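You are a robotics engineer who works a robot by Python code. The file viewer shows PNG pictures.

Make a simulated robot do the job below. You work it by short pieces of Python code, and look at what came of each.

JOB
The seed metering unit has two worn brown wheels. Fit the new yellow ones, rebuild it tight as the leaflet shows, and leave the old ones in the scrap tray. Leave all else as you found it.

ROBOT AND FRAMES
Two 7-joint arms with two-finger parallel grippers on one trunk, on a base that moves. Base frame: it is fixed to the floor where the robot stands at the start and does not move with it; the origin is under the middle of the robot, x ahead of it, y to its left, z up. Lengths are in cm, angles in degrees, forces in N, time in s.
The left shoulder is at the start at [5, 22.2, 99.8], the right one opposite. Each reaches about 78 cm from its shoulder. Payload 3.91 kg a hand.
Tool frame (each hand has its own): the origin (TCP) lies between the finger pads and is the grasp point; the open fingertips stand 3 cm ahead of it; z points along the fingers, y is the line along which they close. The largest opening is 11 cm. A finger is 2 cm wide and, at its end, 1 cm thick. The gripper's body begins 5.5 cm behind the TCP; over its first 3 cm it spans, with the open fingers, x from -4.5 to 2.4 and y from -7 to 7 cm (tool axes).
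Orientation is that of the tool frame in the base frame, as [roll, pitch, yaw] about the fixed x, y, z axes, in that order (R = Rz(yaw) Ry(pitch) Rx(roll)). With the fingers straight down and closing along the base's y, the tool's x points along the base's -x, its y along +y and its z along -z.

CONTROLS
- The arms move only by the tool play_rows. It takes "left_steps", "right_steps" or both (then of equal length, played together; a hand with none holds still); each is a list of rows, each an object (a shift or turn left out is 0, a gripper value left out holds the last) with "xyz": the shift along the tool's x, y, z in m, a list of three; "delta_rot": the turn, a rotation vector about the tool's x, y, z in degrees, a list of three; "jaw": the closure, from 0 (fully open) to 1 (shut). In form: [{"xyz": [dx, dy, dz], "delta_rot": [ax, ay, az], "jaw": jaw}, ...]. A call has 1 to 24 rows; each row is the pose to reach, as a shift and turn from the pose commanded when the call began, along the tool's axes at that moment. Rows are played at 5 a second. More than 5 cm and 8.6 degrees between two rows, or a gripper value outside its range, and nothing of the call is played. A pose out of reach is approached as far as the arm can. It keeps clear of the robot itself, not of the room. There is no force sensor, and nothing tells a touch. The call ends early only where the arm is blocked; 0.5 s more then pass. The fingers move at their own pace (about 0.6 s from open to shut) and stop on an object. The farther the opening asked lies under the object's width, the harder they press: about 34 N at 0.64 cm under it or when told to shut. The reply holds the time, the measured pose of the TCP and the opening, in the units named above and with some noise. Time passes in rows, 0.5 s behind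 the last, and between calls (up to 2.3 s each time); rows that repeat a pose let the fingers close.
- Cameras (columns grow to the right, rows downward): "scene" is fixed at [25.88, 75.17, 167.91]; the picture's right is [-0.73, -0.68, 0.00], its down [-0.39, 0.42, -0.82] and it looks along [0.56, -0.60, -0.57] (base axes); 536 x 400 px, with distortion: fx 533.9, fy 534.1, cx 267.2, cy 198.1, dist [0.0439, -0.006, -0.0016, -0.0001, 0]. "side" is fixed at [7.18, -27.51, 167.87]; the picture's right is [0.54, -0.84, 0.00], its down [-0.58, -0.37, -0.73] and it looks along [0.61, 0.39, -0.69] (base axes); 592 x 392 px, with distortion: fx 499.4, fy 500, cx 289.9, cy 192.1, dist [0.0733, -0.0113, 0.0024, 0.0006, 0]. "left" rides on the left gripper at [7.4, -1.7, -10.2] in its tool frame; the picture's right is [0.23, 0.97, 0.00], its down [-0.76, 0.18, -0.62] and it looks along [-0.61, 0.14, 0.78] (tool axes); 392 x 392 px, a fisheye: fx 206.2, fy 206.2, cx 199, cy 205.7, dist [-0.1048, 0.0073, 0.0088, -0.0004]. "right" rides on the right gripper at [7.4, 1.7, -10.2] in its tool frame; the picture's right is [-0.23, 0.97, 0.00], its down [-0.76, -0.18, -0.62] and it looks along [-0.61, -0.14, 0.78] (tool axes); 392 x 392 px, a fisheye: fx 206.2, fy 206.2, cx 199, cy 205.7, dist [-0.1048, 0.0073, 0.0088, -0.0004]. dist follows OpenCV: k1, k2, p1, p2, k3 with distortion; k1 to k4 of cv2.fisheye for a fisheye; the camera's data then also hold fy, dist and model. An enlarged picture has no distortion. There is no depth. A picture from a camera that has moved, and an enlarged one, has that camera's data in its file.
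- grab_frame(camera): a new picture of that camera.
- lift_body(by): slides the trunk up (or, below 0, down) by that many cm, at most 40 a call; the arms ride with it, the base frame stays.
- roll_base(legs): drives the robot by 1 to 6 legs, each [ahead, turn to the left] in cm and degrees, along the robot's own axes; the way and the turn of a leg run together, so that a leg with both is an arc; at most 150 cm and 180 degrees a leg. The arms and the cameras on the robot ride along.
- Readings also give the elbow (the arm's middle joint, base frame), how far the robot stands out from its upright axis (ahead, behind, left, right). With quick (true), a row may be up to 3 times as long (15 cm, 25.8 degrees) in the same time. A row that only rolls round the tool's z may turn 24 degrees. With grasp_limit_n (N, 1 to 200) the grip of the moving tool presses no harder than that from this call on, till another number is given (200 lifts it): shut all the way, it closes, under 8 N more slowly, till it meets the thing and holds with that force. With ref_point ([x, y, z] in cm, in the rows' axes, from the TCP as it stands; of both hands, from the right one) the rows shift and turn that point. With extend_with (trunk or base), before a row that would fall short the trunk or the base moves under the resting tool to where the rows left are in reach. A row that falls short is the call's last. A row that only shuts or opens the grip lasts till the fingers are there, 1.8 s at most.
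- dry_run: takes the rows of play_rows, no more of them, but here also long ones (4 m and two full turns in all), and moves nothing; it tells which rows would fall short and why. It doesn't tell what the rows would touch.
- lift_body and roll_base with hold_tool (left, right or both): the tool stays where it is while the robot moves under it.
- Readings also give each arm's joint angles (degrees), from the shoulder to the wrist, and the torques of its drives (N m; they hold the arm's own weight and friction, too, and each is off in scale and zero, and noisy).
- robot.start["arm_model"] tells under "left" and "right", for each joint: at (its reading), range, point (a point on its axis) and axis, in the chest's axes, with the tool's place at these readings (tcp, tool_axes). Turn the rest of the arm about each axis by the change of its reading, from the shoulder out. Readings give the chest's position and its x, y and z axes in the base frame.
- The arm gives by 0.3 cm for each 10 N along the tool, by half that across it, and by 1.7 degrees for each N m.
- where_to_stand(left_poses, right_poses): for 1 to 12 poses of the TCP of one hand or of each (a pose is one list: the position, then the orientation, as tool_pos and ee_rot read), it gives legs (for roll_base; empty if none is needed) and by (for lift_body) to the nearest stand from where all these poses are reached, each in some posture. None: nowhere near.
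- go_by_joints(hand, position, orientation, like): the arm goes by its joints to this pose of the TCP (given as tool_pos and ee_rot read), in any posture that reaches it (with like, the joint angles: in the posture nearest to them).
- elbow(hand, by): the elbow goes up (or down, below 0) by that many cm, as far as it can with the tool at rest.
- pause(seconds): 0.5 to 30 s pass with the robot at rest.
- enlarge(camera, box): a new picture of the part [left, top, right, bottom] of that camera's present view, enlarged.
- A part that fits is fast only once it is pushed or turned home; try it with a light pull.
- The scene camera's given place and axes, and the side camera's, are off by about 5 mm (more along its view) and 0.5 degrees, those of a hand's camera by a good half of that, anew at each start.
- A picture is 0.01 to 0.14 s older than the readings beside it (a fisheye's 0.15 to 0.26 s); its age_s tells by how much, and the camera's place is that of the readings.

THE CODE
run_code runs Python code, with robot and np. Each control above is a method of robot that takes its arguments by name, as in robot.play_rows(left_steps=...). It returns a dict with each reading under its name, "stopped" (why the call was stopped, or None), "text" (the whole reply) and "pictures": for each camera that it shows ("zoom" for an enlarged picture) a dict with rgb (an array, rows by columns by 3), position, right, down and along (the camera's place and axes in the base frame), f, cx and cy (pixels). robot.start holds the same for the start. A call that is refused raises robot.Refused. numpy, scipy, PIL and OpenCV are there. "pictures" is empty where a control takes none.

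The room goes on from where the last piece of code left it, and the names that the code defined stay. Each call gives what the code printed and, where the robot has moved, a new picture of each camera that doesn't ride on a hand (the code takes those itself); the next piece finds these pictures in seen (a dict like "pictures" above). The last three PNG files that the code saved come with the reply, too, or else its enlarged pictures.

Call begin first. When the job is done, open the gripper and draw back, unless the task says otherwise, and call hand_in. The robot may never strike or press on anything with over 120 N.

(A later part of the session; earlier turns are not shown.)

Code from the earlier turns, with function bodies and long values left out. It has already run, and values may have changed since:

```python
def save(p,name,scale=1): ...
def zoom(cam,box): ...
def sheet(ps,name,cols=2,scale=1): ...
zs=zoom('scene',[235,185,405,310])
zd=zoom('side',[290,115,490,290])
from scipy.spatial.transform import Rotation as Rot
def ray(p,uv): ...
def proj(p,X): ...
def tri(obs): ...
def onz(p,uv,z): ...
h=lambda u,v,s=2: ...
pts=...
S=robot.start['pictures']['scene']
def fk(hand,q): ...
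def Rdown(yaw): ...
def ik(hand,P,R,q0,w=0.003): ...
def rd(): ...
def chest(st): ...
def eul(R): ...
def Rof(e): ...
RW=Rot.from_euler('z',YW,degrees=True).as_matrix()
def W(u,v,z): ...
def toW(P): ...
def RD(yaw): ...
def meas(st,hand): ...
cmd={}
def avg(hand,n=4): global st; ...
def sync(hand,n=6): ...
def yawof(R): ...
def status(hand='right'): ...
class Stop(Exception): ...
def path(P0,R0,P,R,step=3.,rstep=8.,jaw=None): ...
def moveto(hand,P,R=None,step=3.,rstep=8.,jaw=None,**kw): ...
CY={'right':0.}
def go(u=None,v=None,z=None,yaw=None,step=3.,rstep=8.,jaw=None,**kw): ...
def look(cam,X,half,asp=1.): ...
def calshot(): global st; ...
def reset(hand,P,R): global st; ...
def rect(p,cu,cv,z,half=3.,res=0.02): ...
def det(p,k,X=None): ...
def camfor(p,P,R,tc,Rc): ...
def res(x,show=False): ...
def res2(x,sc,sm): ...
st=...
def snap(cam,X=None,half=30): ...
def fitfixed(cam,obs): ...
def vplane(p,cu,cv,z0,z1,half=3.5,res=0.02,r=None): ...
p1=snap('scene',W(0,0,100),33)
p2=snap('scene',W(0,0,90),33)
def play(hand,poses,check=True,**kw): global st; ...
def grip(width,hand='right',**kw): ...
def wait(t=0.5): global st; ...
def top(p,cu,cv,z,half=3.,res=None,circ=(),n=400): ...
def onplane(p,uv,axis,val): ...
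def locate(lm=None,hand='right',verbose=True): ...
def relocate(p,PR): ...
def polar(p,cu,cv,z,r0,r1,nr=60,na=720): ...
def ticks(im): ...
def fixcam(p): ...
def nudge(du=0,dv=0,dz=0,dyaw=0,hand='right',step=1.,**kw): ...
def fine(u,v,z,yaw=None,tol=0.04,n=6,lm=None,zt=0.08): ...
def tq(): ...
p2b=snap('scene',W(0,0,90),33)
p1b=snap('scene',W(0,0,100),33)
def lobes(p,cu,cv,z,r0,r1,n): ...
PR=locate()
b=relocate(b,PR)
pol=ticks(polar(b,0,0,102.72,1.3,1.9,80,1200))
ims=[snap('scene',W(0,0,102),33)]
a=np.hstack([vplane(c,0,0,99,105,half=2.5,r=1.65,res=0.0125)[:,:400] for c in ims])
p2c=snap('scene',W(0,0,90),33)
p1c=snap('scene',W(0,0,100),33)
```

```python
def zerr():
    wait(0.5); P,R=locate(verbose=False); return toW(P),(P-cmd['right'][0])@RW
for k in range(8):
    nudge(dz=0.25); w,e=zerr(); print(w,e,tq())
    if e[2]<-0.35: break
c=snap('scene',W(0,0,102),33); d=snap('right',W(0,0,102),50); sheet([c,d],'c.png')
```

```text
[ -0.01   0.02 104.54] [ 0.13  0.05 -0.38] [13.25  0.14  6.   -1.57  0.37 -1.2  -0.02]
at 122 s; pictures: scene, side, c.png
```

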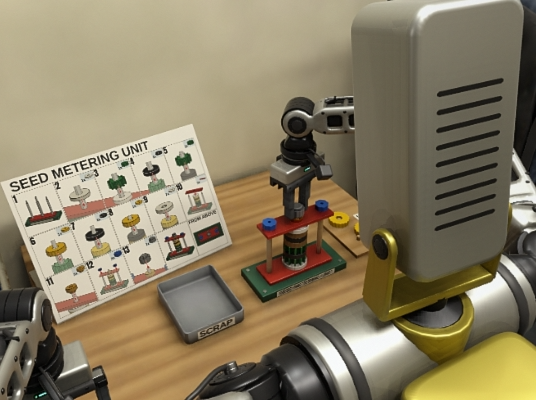

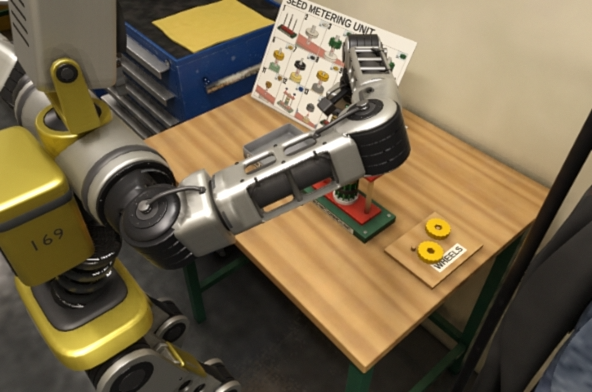

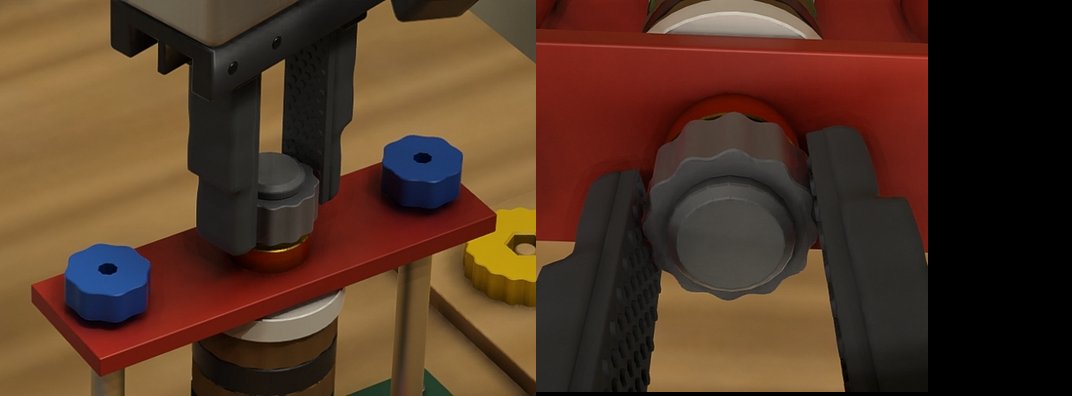

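```python
for k in range(6):
    go(yaw=CY['right']+30,rstep=6); w,e=zerr(); print(CY['right'],w,e,tq())
    nudge(dz=float(np.clip(0.35+e[2],0,0.4)))
c=snap('scene',W(0,0,102),33); d=snap('right',W(0,0,102),50); sheet([c,d],'c.png')
```

```text
45.0 [ -0.01   0.02 104.74] [ 0.14  0.05 -0.17] [11.73 -0.37  5.01 -1.23 -0.13  0.04  0.  ]
75.0 [ -0.01   0.   105.  ] [ 0.13  0.03 -0.09] [10.42  0.16  3.84 -1.11 -0.21 -0.97 -0.04]
105.0 [ -0.03  -0.   105.28] [ 0.12  0.02 -0.08] [11.08  0.07  3.91 -0.72 -0.15 -0.93 -0.01]
135.0 [ -0.05  -0.11 105.53] [ 0.09 -0.09 -0.09] [11.21 -0.28  4.85 -0.97 -0.08 -0.11 -0.03]
165.0 [ -0.03  -0.09 105.74] [ 0.11 -0.07 -0.14] [11.3  -0.56  4.54 -0.58 -0.08 -0.02  0.  ]
195.0 [ -0.07  -0.03 106.  ] [ 0.07 -0.01 -0.09] [10.8  -0.36  4.47 -0.51 -0.05  0.01  0.02]
at 136 s; pictures: scene, side, c.png
```

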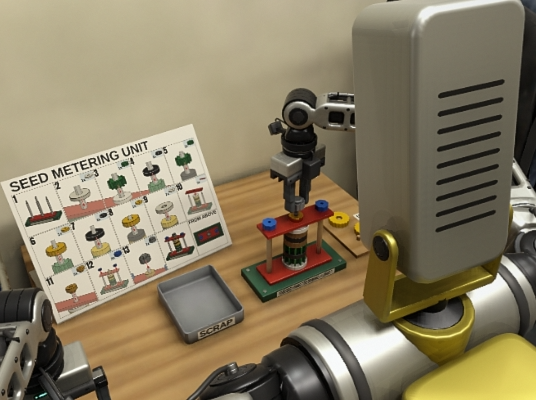

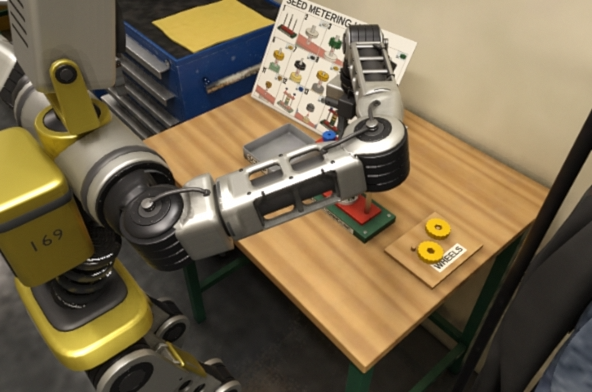

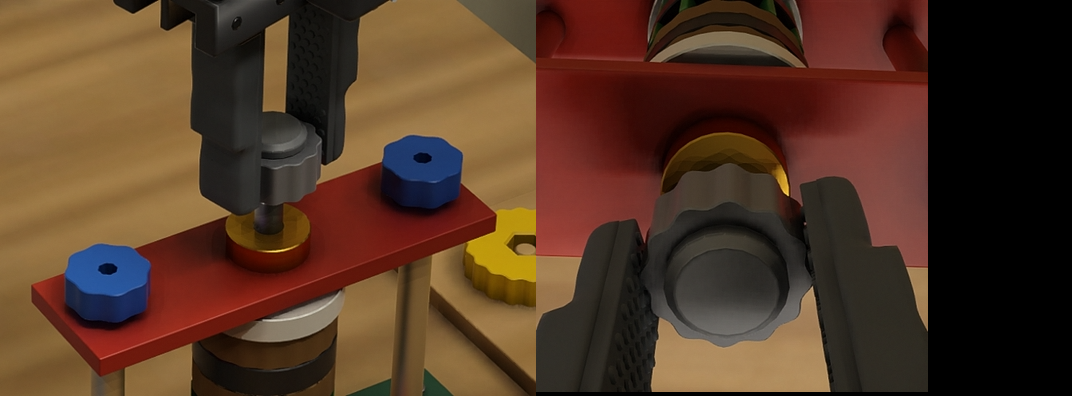

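```python
for k in range(3):
    nudge(dz=0.5); w,e=zerr(); print(w,e,tq())
    if e[2]<-0.45: raise Stop('held')
go(z=110); go(yaw=0,rstep=15); wait()
c=snap('scene',W(0,0,102),33); d=snap('right',W(0,0,107),50)
go(u=-10); wait(); PR=locate(); e=relocate(snap('right',W(0,0,101),33),PR); c2=snap('scene',W(0,0,102),33)
sheet([c,d,vplane(c2,0,0,99,104,half=2.5,r=0.5,res=0.0125),e],'c.png')
```

```text
[ -0.08  -0.02 106.72] [ 0.06  0.   -0.13] [11.1  -0.74  4.86 -0.61 -0.1  -0.03 -0.06]
[ -0.12  -0.06 107.25] [ 0.03 -0.03 -0.1 ] [11.04 -0.74  4.85 -0.8  -0.11  0.   -0.06]
[ -0.05   0.05 107.8 ] [ 0.09  0.07 -0.05] [11.23 -0.17  4.65 -0.63 -0.09  0.01 -0.02]
located [ -9.94  -0.05 109.86] yaw 0.10 vs cmd [ 0.06 -0.02 -0.14] [-0.11  0.22  0.1 ] ['nutL', 'bNL', 'bNR', 'bFL'] rms 0.15
at 145 s; pictures: scene, side, c.png
```

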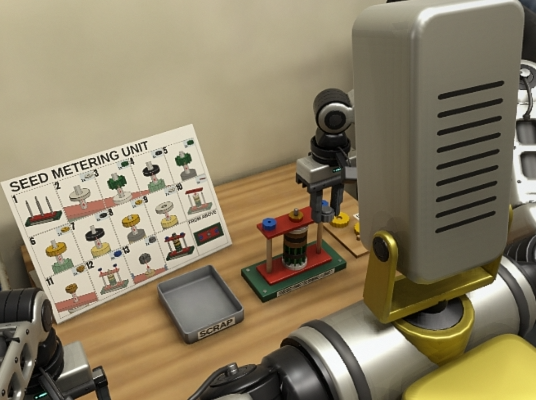

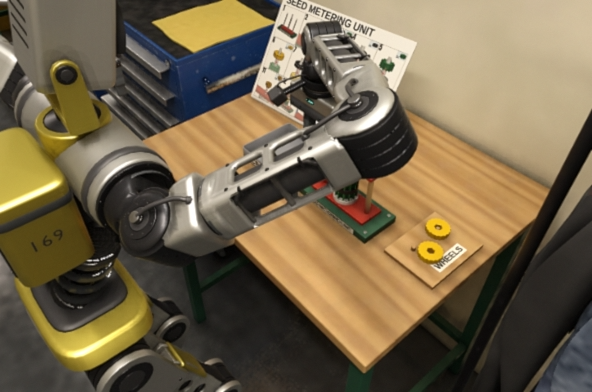

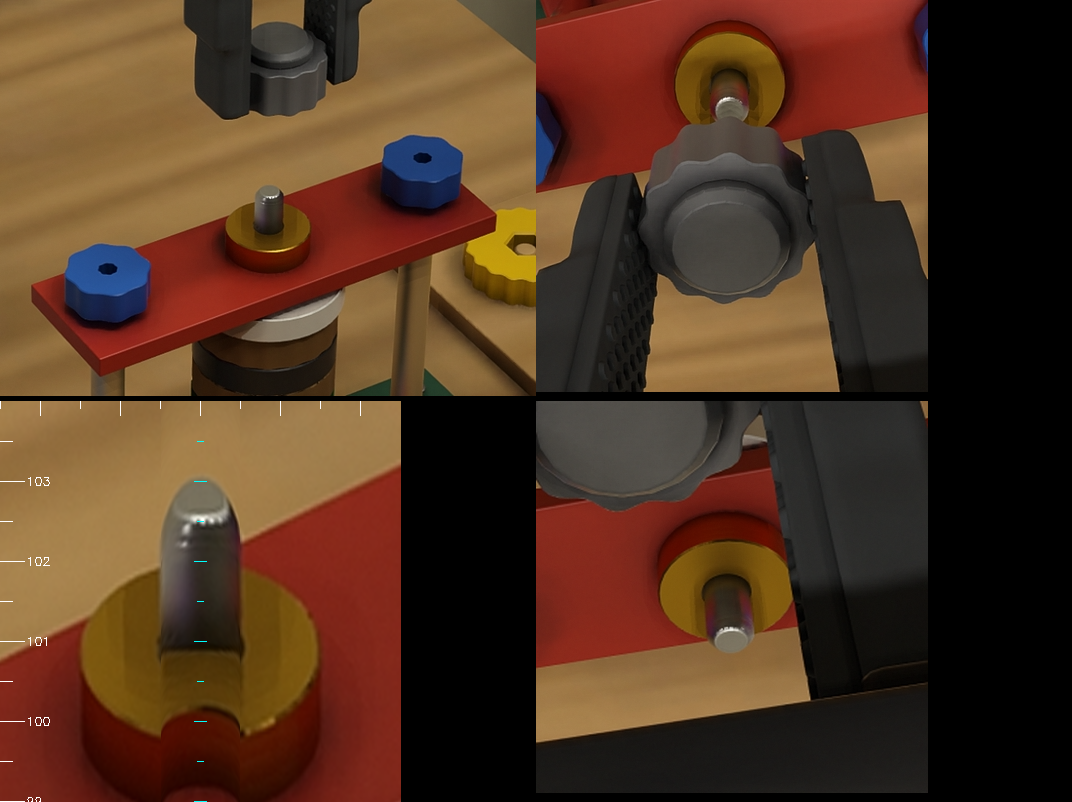

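```python
zs['cam']='scene'; zd['cam']='side'; zs_=fixcam(zs); zd_=fixcam(zd)
a=onplane(zs_,h(176,713),2,86.65); print(a, onplane(zs_,h(177,745),0,a[0]))
a=onplane(zs_,h(704,490),2,86.65); print(a, onplane(zs_,h(703,523),0,a[0]))
for k,(a,b) in pts.items():
    X,e=tri([(zs_,h(*a)),(zd_,h(*b))]); print(k,toW(X),e)
S['cam']='scene'; S_=fixcam(S)
for nm,uv in {'tabNR':(472,294),'tabFR':(303,160),'trayNL':(187,344),'trayNR':(243,320),'leafL':(57,323),'leafR':(232,244),'tabnear_mid':(265,399)}.items(): print(nm,onplane(S_,uv,2,85))
def reach(u,v,z,yaw):
    P0,R0=cmd['right']; P=W(u,v,z); R=RD(yaw)
    t=robot.dry_run(right_steps=[{'xyz':((R0.T@(P-P0))/100).tolist(),'delta_rot':np.degrees(Rot.from_matrix(R0.T@R).as_rotvec()).tolist()}])['text']
    print((u,v,z,yaw),t)
for a in [(-19,20,88.3,0),(-19,2,88.3,0),(-12,-15,88.3,0),(-11.5,0,88.3,-90),(0,20,90,0),(9,-19,89,0)]: reach(*a)
```

```text
[-5.18 11.11 86.65] [-5.18 11.08 85.13]
[ -5.12 -10.79  86.65] [ -5.12 -10.91  85.  ]
nutL [  0.02   6.56 101.51] [0.02, 0.02]
nutR [ -0.04  -6.49 101.54] [0.0, 0.0]
cap [ -0.06   0.05 103.15] [0.02, 0.02]
plate_near_L [-2.45  8.13 99.77] [0.02, 0.02]
plate_near_R [-2.33 -8.17 99.89] [0.04, 0.04]
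wheelA [  9.02 -19.09  86.99] [0.03, 0.03]
wheelB [  2.54 -22.14  87.05] [0.02, 0.02]
peg [  0.98 -19.07  86.63] [0.04, 0.04]
bolt [-3.84  9.86 86.84] [0.02, 0.02]
boardfar [  4.57 -19.5   94.45] [0.5, 0.5]
green_corner_bot [-4.87 10.94 84.86] [0.06, 0.06]
tabNR [-25.31 -29.17  85.  ]
tabFR [ 40.01 -28.64  85.  ]
trayNL [-7.12 29.24 85.  ]
trayNR [-7.2  16.93 85.  ]
leafL [11.19 49.79 85.  ]
leafR [15.53  7.9  85.  ]
tabnear_mid [-25.29  22.12  85.  ]
(-19, 20, 88.3, 0) every row is in reach
(-19, 2, 88.3, 0) every row is in reach
(-12, -15, 88.3, 0) every row is in reach
(-11.5, 0, 88.3, -90) every row is in reach
(0, 20, 90, 0) every row is in reach
(9, -19, 89, 0) every row is in reach
at 145 s; pictures: scene, side
```

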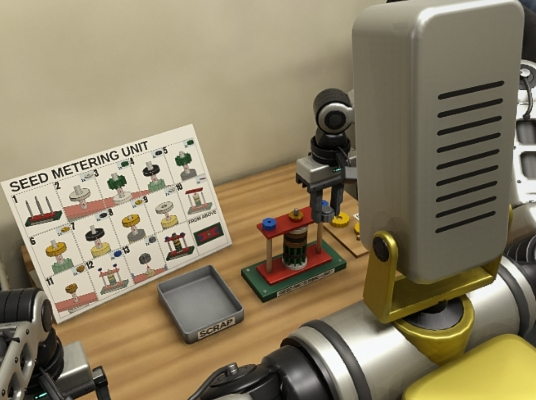

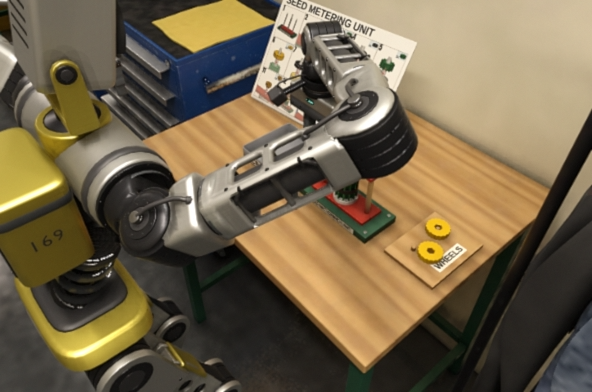

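```python
PARK={}
def rdW(): return toW(meas(st,'right')[0])
def setdown(name,u,v,ztcp,yaw,openw,over=0.12):
    go(u,v,None,yaw,rstep=15); go(z=ztcp+1.5); go(z=ztcp+0.4,step=0.5); print(status(),tq())
    go(z=ztcp-over,step=0.15); print(status(),tq())
    w=rdW(); grip(st['right_width']+0.5); grip(openw); PARK[name]=(w,yaw); 
    go(z=ztcp+4,step=1.5); wait()
setdown('cap',-18,18,88.26,0,4.6)
d=snap('right',W(-18,18,86),40); c=snap('scene',W(-18,18,87),33)
sheet([c,d,top(d,-18,18,86.65,2.5,circ=[1.68])],'c.png',cols=3)
```

```text
right W=[-17.97  17.96  88.73] yaw=0.1 err=[ 0.03 -0.04  0.07] rerr=[-0.2  0.2  0.1] w=3.26 q7=95.8 t7=-0.07 stop=None [ 8.88  1.97  3.92 -0.73 -0.1   0.1  -0.07]
right W=[-17.96  18.    88.09] yaw=0.1 err=[ 0.04 -0.   -0.05] rerr=[-0.1  0.1  0.1] w=3.26 q7=96.0 t7=-0.09 stop=None [ 8.7   1.28  3.82 -0.87 -0.05 -0.12 -0.09]
at 154 s; pictures: scene, side, c.png
```

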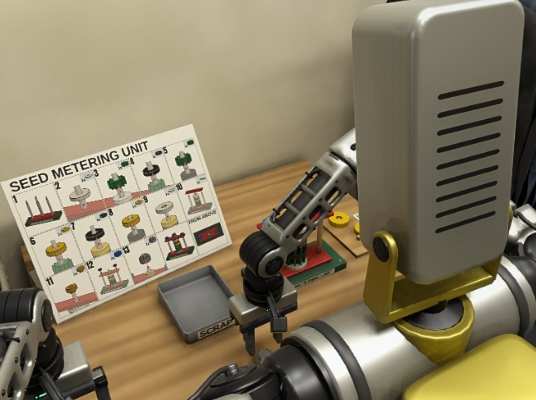

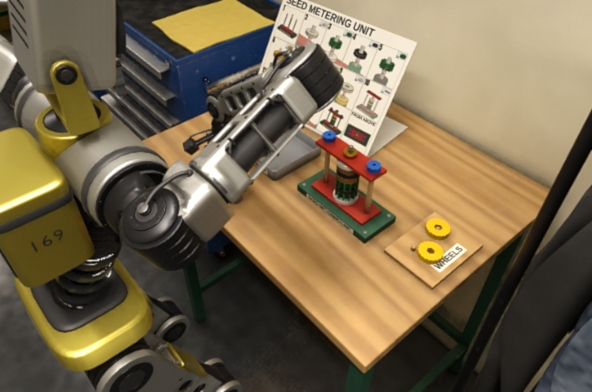

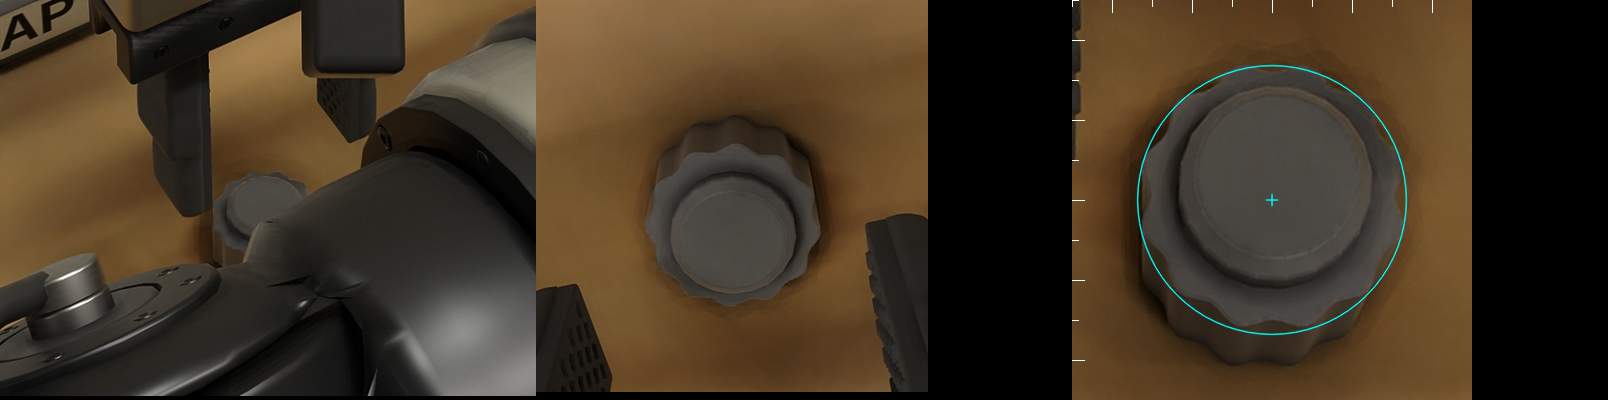

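```python
go(z=108); go(0,6.52,108,-86,rstep=12); grip(4.2); go(z=103.3,step=1.5)
LM=['bNL','bNR','bFL','bFR','nutR']
fine(0,6.52,103.3,-86)
print(grip(0)); w,e=zerr(); print(w,e,tq()); e0=e[2]
b=snap('right',W(0,6.52,101),50)
nudge(dz=0.2)
for k in range(10):
    go(yaw=CY['right']+30,rstep=6); t=tq(); w,e=zerr(); print(CY['right'],w,e,t)
    if w[2]>104.8: break
    nudge(dz=float(np.clip(0.25+e[2]-e0,0,0.4)))
c=snap('scene',W(0,6.5,101),33); d=snap('right',W(0,6.5,102),50); sheet([b,c,d],'c.png',cols=3)
```

```text
Traceback (most recent call last):
  File "code29", line 2, in <module>
    go(z=108); go(0,6.52,108,-86,rstep=12); grip(4.2); go(z=103.3,step=1.5)
               ~~^^^^^^^^^^^^^^^^^^^^^^^^^
  File "code10", line 55, in go
    play('right',ps[i:i+m],**kw)
    ~~~~^^^^^^^^^^^^^^^^^^^^^^^^
  File "code16", line 10, in play
    st=robot.play_rows(**{hand+'_steps':rows},**kw)
Refused: row 1 steps farther than a row can; nothing moved
at 156 s; pictures: scene, side
```

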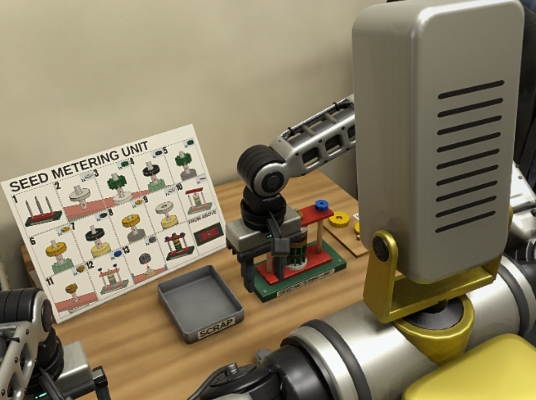

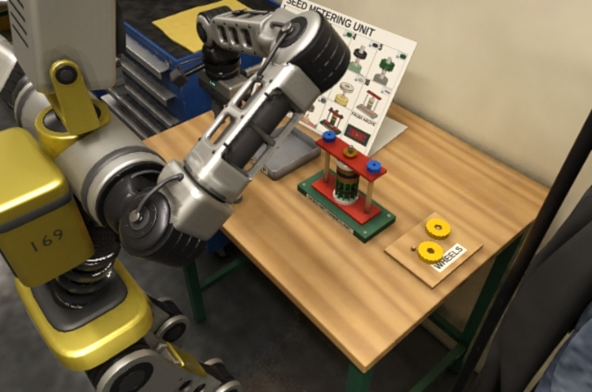

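```python
CY['right']=yawof(cmd['right'][1]); print(CY)
def go(u=None,v=None,z=None,yaw=None,step=3.,rstep=8.,jaw=None,**kw):
    P0,R0=cmd['right']; w=toW(P0); y0=CY['right']
    w1=np.array([w[0] if u is None else u,w[1] if v is None else v,w[2] if z is None else z]); y1=y0 if yaw is None else yaw
    if np.linalg.norm(w1-w)>1e-4: rstep=min(rstep,8.)
    n=max(1,int(np.ceil(np.linalg.norm(w1-w)/step-1e-6)),int(np.ceil(abs(y1-y0)/rstep-1e-6)))
    m=max(1,min(24,int(170/max(abs(y1-y0)/n,1e-3))))
    ps=[(W(*(w+(w1-w)*k/n)),RD(y0+(y1-y0)*k/n),jaw) for k in range(1,n+1)]
    for i in range(0,n,m):
        try: play('right',ps[i:i+m],**kw)
        except Stop:
            CY['right']=y0+(y1-y0)*min(n,i+m)/n; raise
        CY['right']=y0+(y1-y0)*min(n,i+m)/n
go(0,6.52,108,-86); grip(4.2); go(z=103.3,step=1.5)
LM=['bNL','bNR','bFL','bFR','nutR']
fine(0,6.52,103.3,-86)
print(grip(0)); w,e=zerr(); print(w,e,tq()); e0=e[2]
b=snap('right',W(0,6.52,101),50)
nudge(dz=0.2)
for k in range(10):
    go(yaw=min(CY['right']+30,212),rstep=6); t=tq(); w,e=zerr(); print(round(CY['right']),w,e,t)
    if w[2]>104.8: break
    nudge(dz=float(np.clip(0.25+e[2]-e0,0,0.4)))
c=snap('scene',W(0,6.5,101),33); d=snap('right',W(0,6.5,102),50); sheet([b,c,d],'c.png',cols=3)
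```

```text
{'right': np.float64(0.0)}
fine 5 err [-0.03 -0.05  0.03] yaw err -0.08 tilt [0.21 0.02 0.  ] cmd [ -0.1    6.59 103.36]
2.89
[  0.04   6.59 103.3 ] [ 0.13 -0.   -0.06] [11.47  0.85  3.98 -2.05 -0.14  0.19  0.01]
-56 [ -0.01   6.61 103.3 ] [ 0.09  0.02 -0.26] [12.48  0.19  5.49 -1.56  0.34 -0.29 -0.14]
-26 [ -0.08   6.6  103.28] [ 0.01  0.01 -0.33] [12.84  0.55  5.94 -2.23 -0.14  0.84 -0.06]
4 [ -0.09   6.57 103.3 ] [ 0.01 -0.01 -0.31] [13.39 -0.54  6.45 -1.95  0.02  1.32 -0.08]
34 [ -0.08   6.5  103.29] [ 0.02 -0.08 -0.32] [13.86 -0.38  6.86 -1.42  0.03  1.14 -0.09]
64 [ -0.03   6.47 103.31] [ 0.06 -0.11 -0.3 ] [13.65 -0.15  6.11 -1.72 -0.28  0.95 -0.02]
94 [ -0.02   6.49 103.37] [ 0.07 -0.09 -0.25] [13.75 -0.24  6.33 -0.74  0.08  0.89 -0.05]
124 [  0.02   6.47 103.33] [ 0.12 -0.12 -0.35] [13.59 -1.29  6.09 -0.84  0.24  0.36 -0.03]
154 [  0.09   6.52 103.37] [ 0.18 -0.07 -0.32] [13.1  -0.67  6.09 -0.56  0.14  0.07 -0.04]
184 [  0.08   6.54 103.37] [ 0.18 -0.05 -0.32] [13.15 -0.37  6.27 -0.37  0.37  0.01 -0.09]
212 [  0.05   6.55 103.39] [ 0.15 -0.04 -0.3 ] [13.02 -0.42  6.15 -0.6   0.35 -0.11 -0.09]
at 189 s; pictures: scene, side, c.png
```

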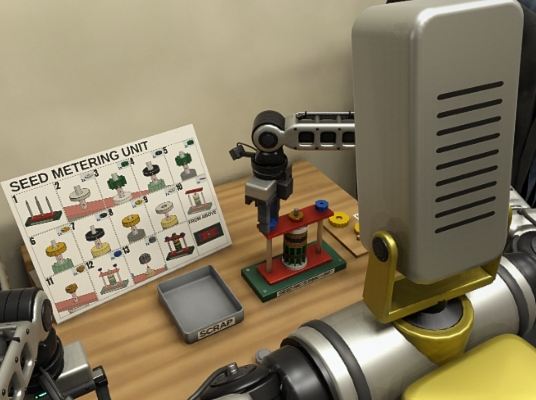

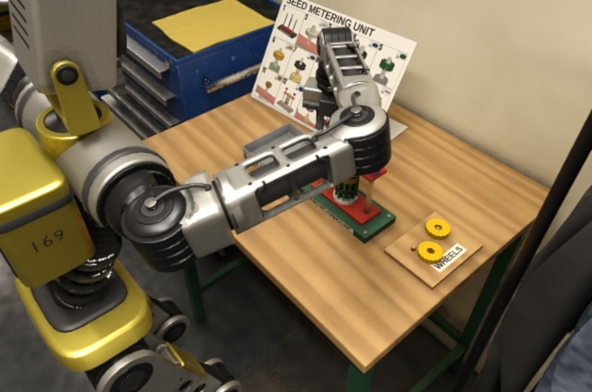

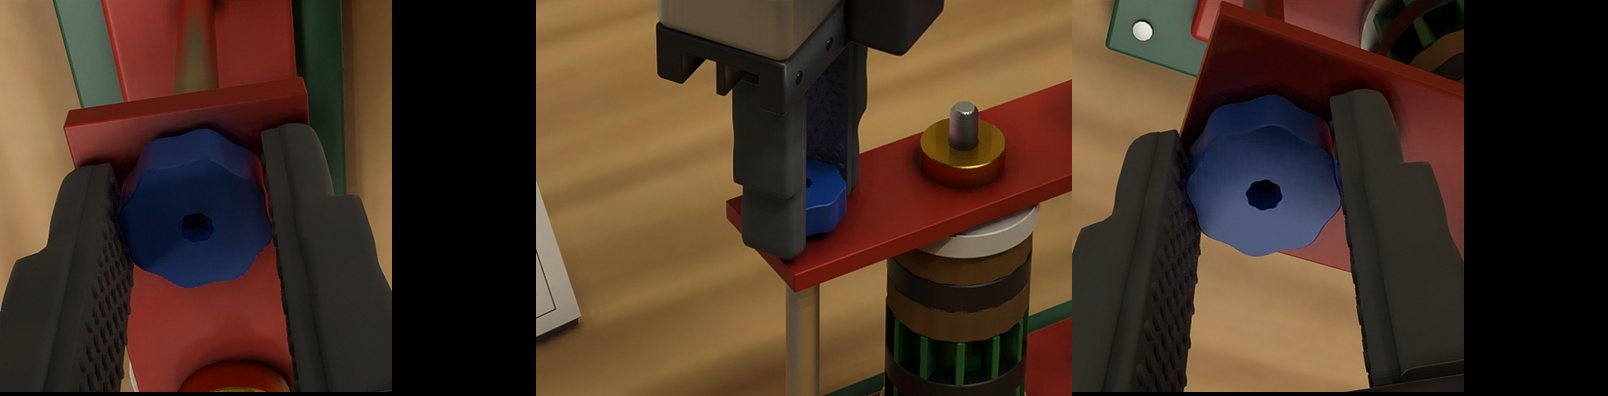

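```python
def stroke_off(e0,zfree,ystep=30,ymax=212):
    nudge(dz=0.2)
    while CY['right']<ymax-1:
        go(yaw=min(CY['right']+ystep,ymax),rstep=6); t=tq(); w,e=zerr(); print(round(CY['right']),w,e,t)
        if w[2]>zfree: return True
        nudge(dz=float(np.clip(0.25+e[2]-e0,0,0.4)))
    return False
nudge(dz=-0.22); grip(4.2); go(yaw=-103,rstep=20); fine(0,6.52,103.38,-103,tol=0.05)
print(grip(0)); w,e=zerr(); print(w,e,tq())
free=stroke_off(e[2],104.6); print(free)
c=snap('scene',W(0,6.5,101),33); d=snap('right',W(0,6.5,102),50); sheet([c,d],'c.png',cols=2)
```

```text
fine 2 err [ 0.02 -0.03  0.03] yaw err -0.02 tilt [-0.07  0.1  -0.  ] cmd [ -0.17   6.5  103.37]
2.86
[  0.01   6.54 103.32] [ 0.18  0.04 -0.05] [10.74  0.36  3.7  -1.63  0.24 -0.34 -0.04]
-73 [ -0.     6.55 103.35] [ 0.17  0.05 -0.22] [12.78  0.57  5.32 -2.05  0.33 -0.17 -0.03]
-43 [ -0.     6.52 103.33] [ 0.17  0.02 -0.31] [12.9   0.5   5.57 -1.6   0.26 -0.08 -0.06]
-13 [ -0.02   6.54 103.33] [ 0.15  0.04 -0.32] [13.81  1.44  4.94 -1.54  0.21 -1.91 -0.02]
17 [ -0.01   6.52 103.33] [ 0.16  0.02 -0.31] [12.77  1.12  5.14 -1.06  0.12 -0.88 -0.08]
47 [ -0.01   6.52 103.33] [ 0.16  0.02 -0.31] [13.58  0.77  5.83 -0.56  0.42 -1.33 -0.07]
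77 [ -0.02   6.51 103.33] [ 0.15  0.01 -0.31] [13.44  0.62  5.82 -0.76  0.43 -1.1  -0.07]
107 [ -0.02   6.58 103.47] [ 0.15  0.08 -0.17] [14.07  0.17  5.7  -1.05  0.5  -1.79 -0.04]
137 [  0.02   6.53 103.38] [ 0.19  0.03 -0.39] [14.08  1.01  5.46 -0.94  0.35 -0.85 -0.05]
167 [  0.02   6.51 103.39] [ 0.19  0.01 -0.37] [14.25  0.32  6.46 -0.66  0.18 -0.26 -0.03]
197 [  0.01   6.51 103.39] [ 0.18  0.01 -0.37] [14.31 -0.76  6.86 -0.58  0.29  0.08 -0.06]
212 [  0.03   6.53 103.41] [ 0.2   0.03 -0.35] [13.65 -0.7   6.88 -0.19  0.54  0.01 -0.05]
False
at 221 s; pictures: scene, side, c.png
```

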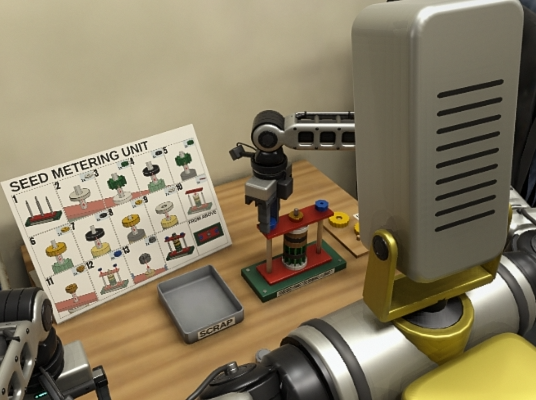

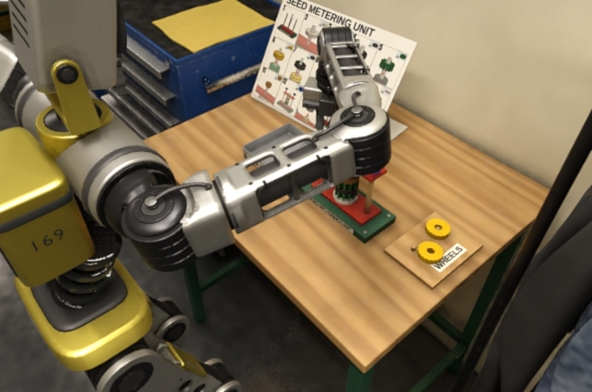

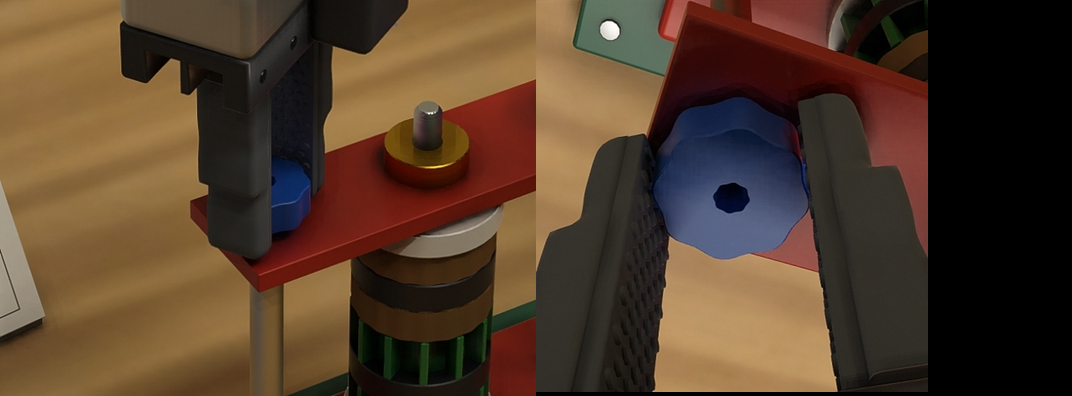

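```python
def nutheight(v):
    p=snap('scene',W(0,v,101.6),33); uv,im=det(p,'nut',W(0,v,101.6))
    if uv is None: return None
    o,d=ray(p,uv); a=toW(o); d=d@RW; t=-((a[0])*d[0]+(a[1]-v)*d[1])/(d[0]**2+d[1]**2); return (a+t*d)
nudge(dz=-0.25); grip(4.2); go(yaw=-30,rstep=20); wait(); print('nut top',nutheight(6.52),nutheight(-6.52))
go(yaw=-103,rstep=20); fine(0,6.52,103.45,-103,tol=0.05)
print(grip(0)); w,e=zerr(); print(w,e,tq())
free=stroke_off(e[2],104.6,45); print(free)
c=snap('scene',W(0,6.5,101),33); d=snap('right',W(0,6.5,102),50); sheet([c,d],'c.png',cols=2)
```

```text
nut top [  0.     6.52 101.69] [ -0.01  -6.53 101.5 ]
fine 0 err [ 0.02  0.01 -0.02] yaw err -0.15 tilt [-0.05  0.11 -0.  ] cmd [ -0.17   6.5  103.52]
2.88
[  0.     6.48 103.45] [ 0.17 -0.02 -0.07] [10.89  0.33  3.25 -1.51  0.28 -0.84  0.02]
-58 [  0.03   6.55 103.45] [ 0.2   0.05 -0.26] [11.78  0.67  4.76 -0.99  0.59 -1.47 -0.01]
-13 [  0.04   6.51 103.47] [ 0.21  0.02 -0.3 ] [11.88  0.8   5.26 -1.19  0.68 -1.32 -0.04]
32 [  0.02   6.55 103.45] [ 0.19  0.05 -0.34] [11.93  0.35  5.34 -0.77  0.63 -1.25 -0.1 ]
77 [ -0.01   6.55 103.47] [ 0.16  0.05 -0.32] [13.36  0.78  5.09 -1.01  0.43 -2.03 -0.04]
122 [ -0.04   6.53 103.49] [ 0.13  0.04 -0.3 ] [12.28 -0.22  5.28 -0.5   0.33 -1.01  0.  ]
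167 [ -0.03   6.52 103.53] [ 0.14  0.02 -0.27] [12.07  0.36  5.52 -0.64  0.37 -1.06 -0.05]
212 [  0.02   6.46 103.56] [ 0.19 -0.04 -0.29] [12.79  0.32  5.93  0.04  0.31 -1.05 -0.07]
False
at 249 s; pictures: scene, side, c.png
```

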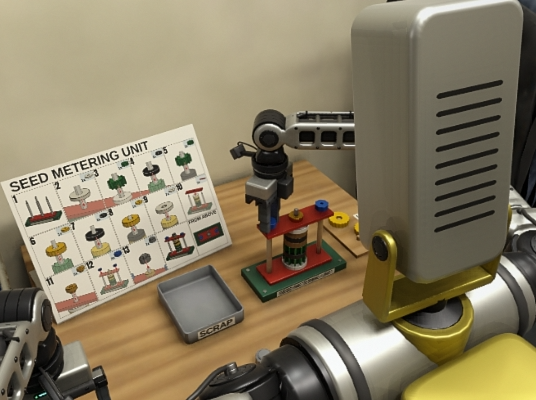

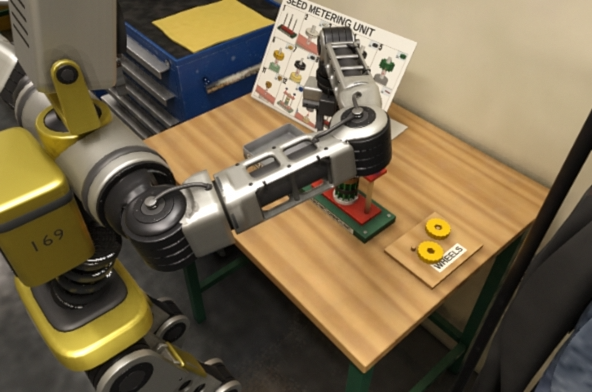

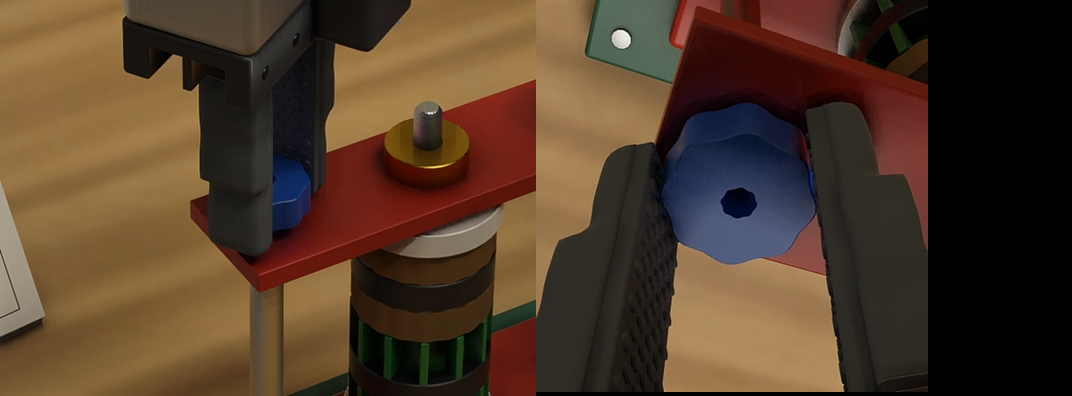

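```python
def stroke_off(e0,zfree,ystep=45,ymax=212):
    nudge(dz=0.2); log=[]; r_=False
    while CY['right']<ymax-1:
        go(yaw=min(CY['right']+ystep,ymax),rstep=9); w,e=zerr(); log.append((round(CY['right']),round(float(w[2]),2),round(float(e[2]),2)))
        if w[2]>zfree: r_=True; break
        nudge(dz=float(np.clip(0.25+e[2]-e0,0,0.4)))
    print(log); return r_
turned={'L':928}
def unscrew_loop(key,v,nmax):
    for k in range(nmax):
        nudge(dz=-0.25); grip(4.2); go(yaw=-30,rstep=20); wait(); nh=nutheight(v); print('turned',turned[key],'nut top',nh)
        z=103.3+nh[2]-101.51
        go(yaw=-103,rstep=20); fine(0,v,z,-103,tol=0.05)
        print(grip(0)); w,e=zerr()
        free=stroke_off(e[2],z+1.0,45); turned[key]+=CY['right']+103
        if free: return True
    return False
free=unscrew_loop('L',6.52,4); print(free,turned)
c=snap('scene',W(0,6.5,101),33); d=snap('right',W(0,6.5,102),50); sheet([c,d],'c.png',cols=2)
```

```text
turned 928 nut top [ -0.     6.52 101.78]
fine 3 err [-0.    0.03 -0.02] yaw err -0.10 tilt [-0.01 -0.02  0.  ] cmd [  0.1    6.43 103.61]
2.87
[(-58, 103.54, -0.27), (-13, 103.55, -0.33), (32, 103.56, -0.32), (77, 103.55, -0.34), (122, 103.6, -0.29), (167, 103.62, -0.32), (212, 103.65, -0.3)]
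turned 1243.0 nut top [ -0.     6.52 101.87]
fine 3 err [ 0.05  0.   -0.  ] yaw err 0.16 tilt [0.04 0.09 0.  ] cmd [ -0.05   6.59 103.67]
2.88
[(-58, 103.69, -0.17), (-13, 103.65, -0.31), (32, 103.65, -0.31), (77, 103.66, -0.3), (122, 103.93, -0.03), (167, 104.04, -0.14), (212, 104.25, -0.06)]
turned 1558.0 nut top [ -0.     6.52 101.92]
fine 5 err [ 0.04 -0.04  0.02] yaw err -0.02 tilt [-0.06  0.2  -0.  ] cmd [ -0.05   6.5  103.75]
2.89
[(-58, 103.88, -0.07), (-13, 104.07, -0.12), (32, 104.35, -0.03), (77, 104.67, 0.01), (122, 104.92, -0.06)]
True {'L': np.float64(1783.0)}
at 328 s; pictures: scene, side, c.png
```

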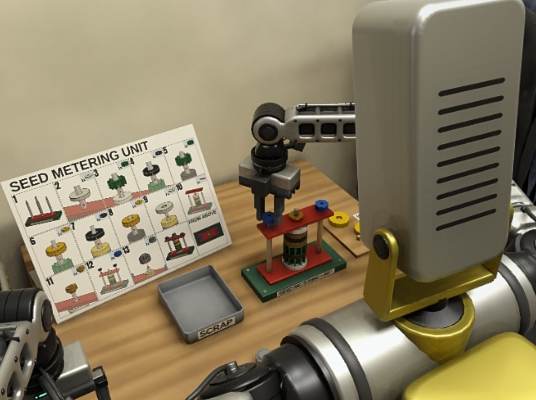

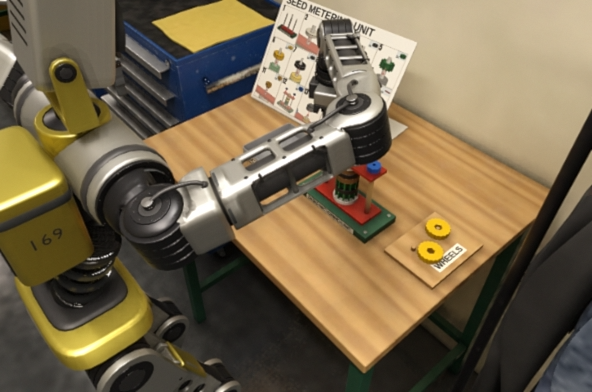

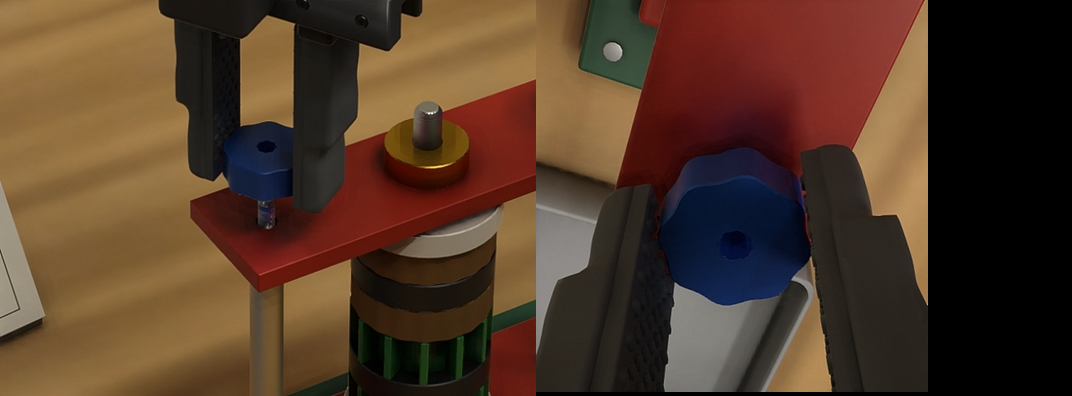

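```python
go(z=108,step=1.5); go(yaw=0,rstep=15)
setdown('nutL',-18,12,88.2,0,4.2)
d=snap('right',W(-18,12,86),40)
go(z=108); go(0,-6.52,108,-86); go(z=103.3,step=1.5)
LM=['bNL','bNR','bFL','bFR']
fine(0,-6.52,103.3,-86)
print(grip(0)); w,e=zerr(); print(w,e,tq()); e0=e[2]
for k in range(10):
    go(yaw=CY['right']+(1 if k<6 else 3),rstep=1); print(round(CY['right'],1),'%.1f'%yawof(meas(st,'right')[1]),st['right_joint angles'][6],tq()[6])
sheet([top(d,-18,12,86.4,2.5,circ=[1.47]),snap('right',W(0,-6.5,101),50)],'c.png')
```

```text
right W=[-17.96  12.1   88.66] yaw=0.2 err=[0.04 0.1  0.06] rerr=[-0.1 -0.   0.2] w=2.89 q7=96.9 t7=-0.04 stop=None [ 8.7   0.41  3.88 -0.3  -0.11  0.15 -0.04]
right W=[-18.08  11.94  88.22] yaw=0.2 err=[-0.08 -0.06  0.14] rerr=[-0.  -0.   0.2] w=2.89 q7=97.3 t7=0.02 stop=None [ 7.86 -0.31  3.41 -0.31 -0.19  0.14  0.02]
fine 5 err [ 0.04 -0.04 -0.05] yaw err -0.20 tilt [ 0.03 -0.4   0.  ] cmd [ -0.02  -6.61 103.26]
2.87
[ -0.03  -6.5  103.36] [-0.01  0.11  0.1 ] [10.86 -1.2   4.47 -1.94 -0.03  0.14 -0.08]
-85.0 -85.8 126.3 -0.16
-84.0 -84.3 124.9 -0.1
-83.0 -83.5 124.1 -0.09
-82.0 -82.1 122.8 -0.14
-81.0 -81.2 121.9 -0.13
-80.0 -80.3 121.1 -0.08
-77.0 -77.2 118.3 -0.16
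-74.0 -74.2 115.3 -0.18
-71.0 -71.3 112.5 -0.13
-68.0 -68.2 109.4 -0.1
at 358 s; pictures: scene, side, c.png
```

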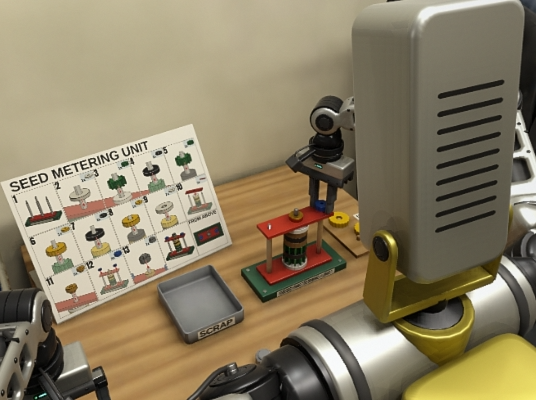

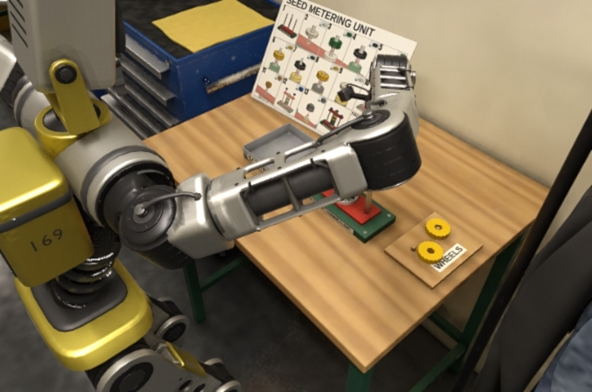

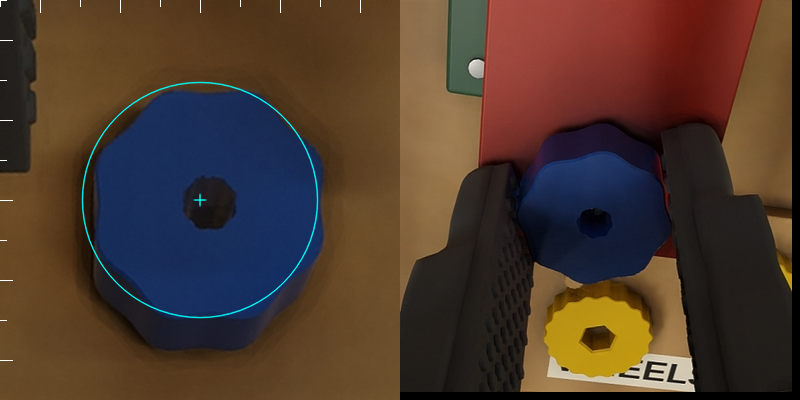

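```python
free=stroke_off(e0-0.05,104.3,70); turned['R']=CY['right']+86
def unscrew_loop(key,v,nmax):
    for k in range(nmax):
        nudge(dz=-0.25); grip(4.2); go(yaw=-30,rstep=20); wait(); nh=nutheight(v); print('turned',turned[key],'nut top',nh)
        z=103.3+(nh[2]-101.51 if nh is not None else turned[key]/3600)
        go(yaw=-103,rstep=20); fine(0,v,z,-103,tol=0.06)
        print(grip(0)); w,e=zerr()
        free=stroke_off(max(min(e[2],0),-0.1),z+0.45,80 if turned[key]<1100 else 35); turned[key]+=CY['right']+103
        if free: return True
    return False
free=unscrew_loop('R',-6.52,5); print(free,turned)
c=snap('scene',W(0,-6.5,101),33); d=snap('right',W(0,-6.5,102),50); sheet([c,d],'c.png',cols=2)
```

```text
[(2, 103.31, -0.15), (72, 103.34, -0.16), (142, 103.35, -0.19), (212, 103.32, -0.23)]
turned 298.0 nut top [ -0.01  -6.53 101.58]
fine 5 err [ 0.13 -0.01 -0.  ] yaw err -0.21 tilt [ 0.02  0.17 -0.  ] cmd [ -0.08  -6.46 103.35]
2.87
[(-23, 103.42, -0.13), (57, 103.43, -0.24), (137, 103.45, -0.23), (212, 103.44, -0.26)]
turned 613.0 nut top [ -0.01  -6.53 101.67]
fine 2 err [-0.04 -0.01  0.01] yaw err -0.29 tilt [ 0.02  0.19 -0.  ] cmd [ -0.01  -6.59 103.5 ]
2.87
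[(-23, 103.51, -0.19), (57, 103.5, -0.31), (137, 103.5, -0.32), (212, 103.51, -0.31)]
turned 928.0 nut top [ -0.01  -6.53 101.75]
fine 3 err [ 0.03 -0.05 -0.  ] yaw err -0.09 tilt [ 0.02  0.18 -0.  ] cmd [ -0.06  -6.45 103.57]
2.88
[(-23, 103.59, -0.18), (57, 103.57, -0.3), (137, 103.61, -0.25), (212, 103.63, -0.26)]
turned 1243.0 nut top [ -0.01  -6.53 101.85]
fine 0 err [ 0.04 -0.02  0.01] yaw err -0.08 tilt [ 0.01  0.08 -0.  ] cmd [ -0.06  -6.45 103.66]
2.87
[(-68, 103.72, -0.14), (-33, 103.62, -0.4), (2, 103.66, -0.37), (37, 103.64, -0.38), (72, 103.63, -0.4), (107, 103.91, -0.11), (142, 104.19, -0.03)]
True {'L': np.float64(1783.0), 'R': np.float64(1488.0)}
at 464 s; pictures: scene, side, c.png
```

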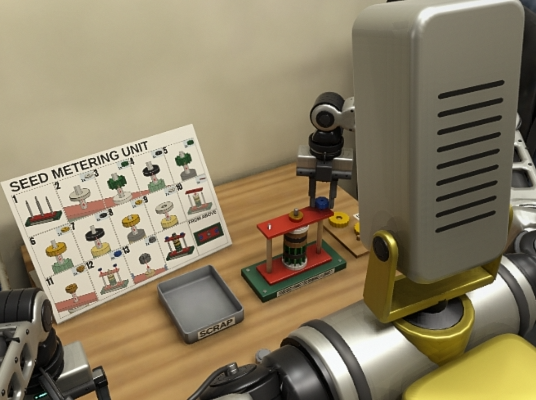

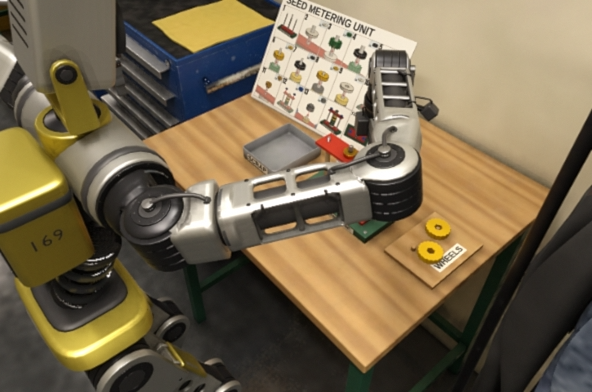

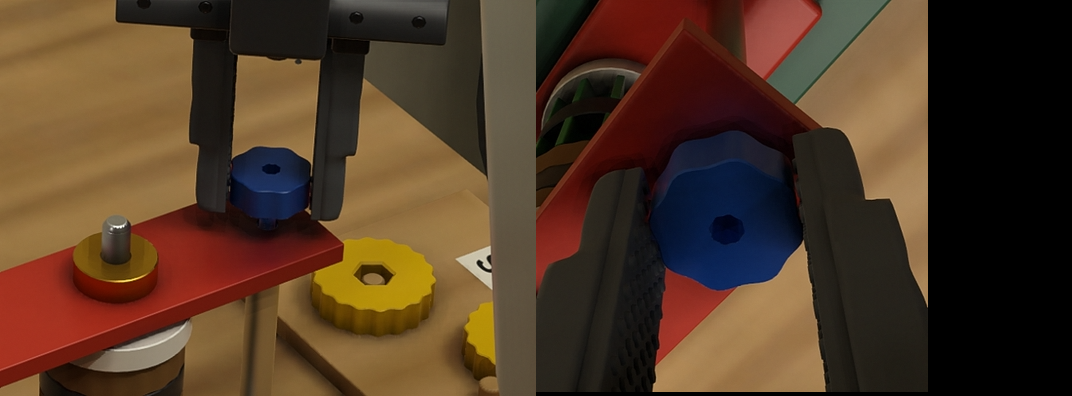

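```python
go(z=105.5,step=0.5); print(status()); go(z=108,step=1.5); go(yaw=0,rstep=15)
setdown('nutR',-18,6,88.2,0,4.2)
go(z=108); go(0,0,108,0); grip(4.4); wait(); PR=locate()
ims=[top(relocate(snap('right',W(0,v,100),33),PR),0,v,100.0,2.5,circ=[0.3]) for v in (6.52,-6.52)]
c=snap('scene',W(0,6.5,100),33); ims.append(vplane(c,0,6.52,98,103,half=2.5,r=0.3,res=0.0125))
go(z=103.25,step=1.5); fine(0,0,103.25,0)
print(grip(0,grasp_limit_n=20)); w,e=zerr(); print(w,e,tq())
for k in range(6):
    nudge(dz=0.3); w,e=zerr(); print(w,e,tq())
    if e[2]<-0.5: break
ims+= [snap('right',W(0,0,102),50),snap('scene',W(0,0,101),33)['rgb'][:,70:466]]
sheet(ims,'c.png',cols=3)
```

```text
right W=[ -0.14  -6.2  105.35] yaw=142.1 err=[-0.08  0.26 -0.15] rerr=[-0.14 -0.02  0.1 ] w=2.87 q7=-97.5 t7=-0.07 stop=None
right W=[-18.06   6.05  88.51] yaw=0.3 err=[-0.06  0.05 -0.09] rerr=[-0.2  0.1  0.3] w=2.87 q7=93.8 t7=-0.04 stop=None [ 8.43 -0.61  3.79  0.03 -0.09  0.12 -0.04]
right W=[-18.06   6.02  88.15] yaw=0.3 err=[-0.06  0.02  0.07] rerr=[-0.1  0.1  0.3] w=2.87 q7=94.0 t7=-0.08 stop=None [ 8.26  0.38  3.87 -0.61 -0.17 -0.08 -0.08]
located [ -0.18   0.02 107.84] yaw -0.15 vs cmd [-0.18  0.02 -0.16] [-0.08  0.2  -0.15] ['bNL', 'bNR'] rms 0.15
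fine 5 err [ 0.02 -0.07  0.03] yaw err 0.11 tilt [-0.18  0.19  0.  ] cmd [  0.03  -0.06 103.31]
2.89
[ -0.01   0.06 103.21] [-0.04  0.12 -0.09] [10.77 -0.76  4.52 -1.27 -0.08 -0.1  -0.03]
[  0.04   0.03 103.49] [ 0.01  0.09 -0.12] [11.9  -0.54  4.46 -1.74 -0.29  0.24 -0.02]
[  0.02   0.03 103.78] [-0.01  0.09 -0.13] [11.19 -0.67  4.29 -1.26 -0.13  0.05  0.02]
[  0.05  -0.01 104.02] [ 0.03  0.05 -0.19] [11.7  -0.41  4.52 -1.8  -0.48  0.29  0.01]
[  0.04  -0.   104.33] [ 0.01  0.06 -0.18] [11.91  0.69  3.98 -1.81 -0.55 -0.32  0.02]
[  0.02  -0.03 104.75] [-0.    0.03 -0.06] [11.54  0.6   4.17 -1.75 -0.59 -0.3  -0.01]
[  0.02  -0.   105.03] [-0.    0.06 -0.07] [11.14 -0.69  4.28 -1.38 -0.18 -0.01  0.02]
at 497 s; pictures: scene, side, c.png
```

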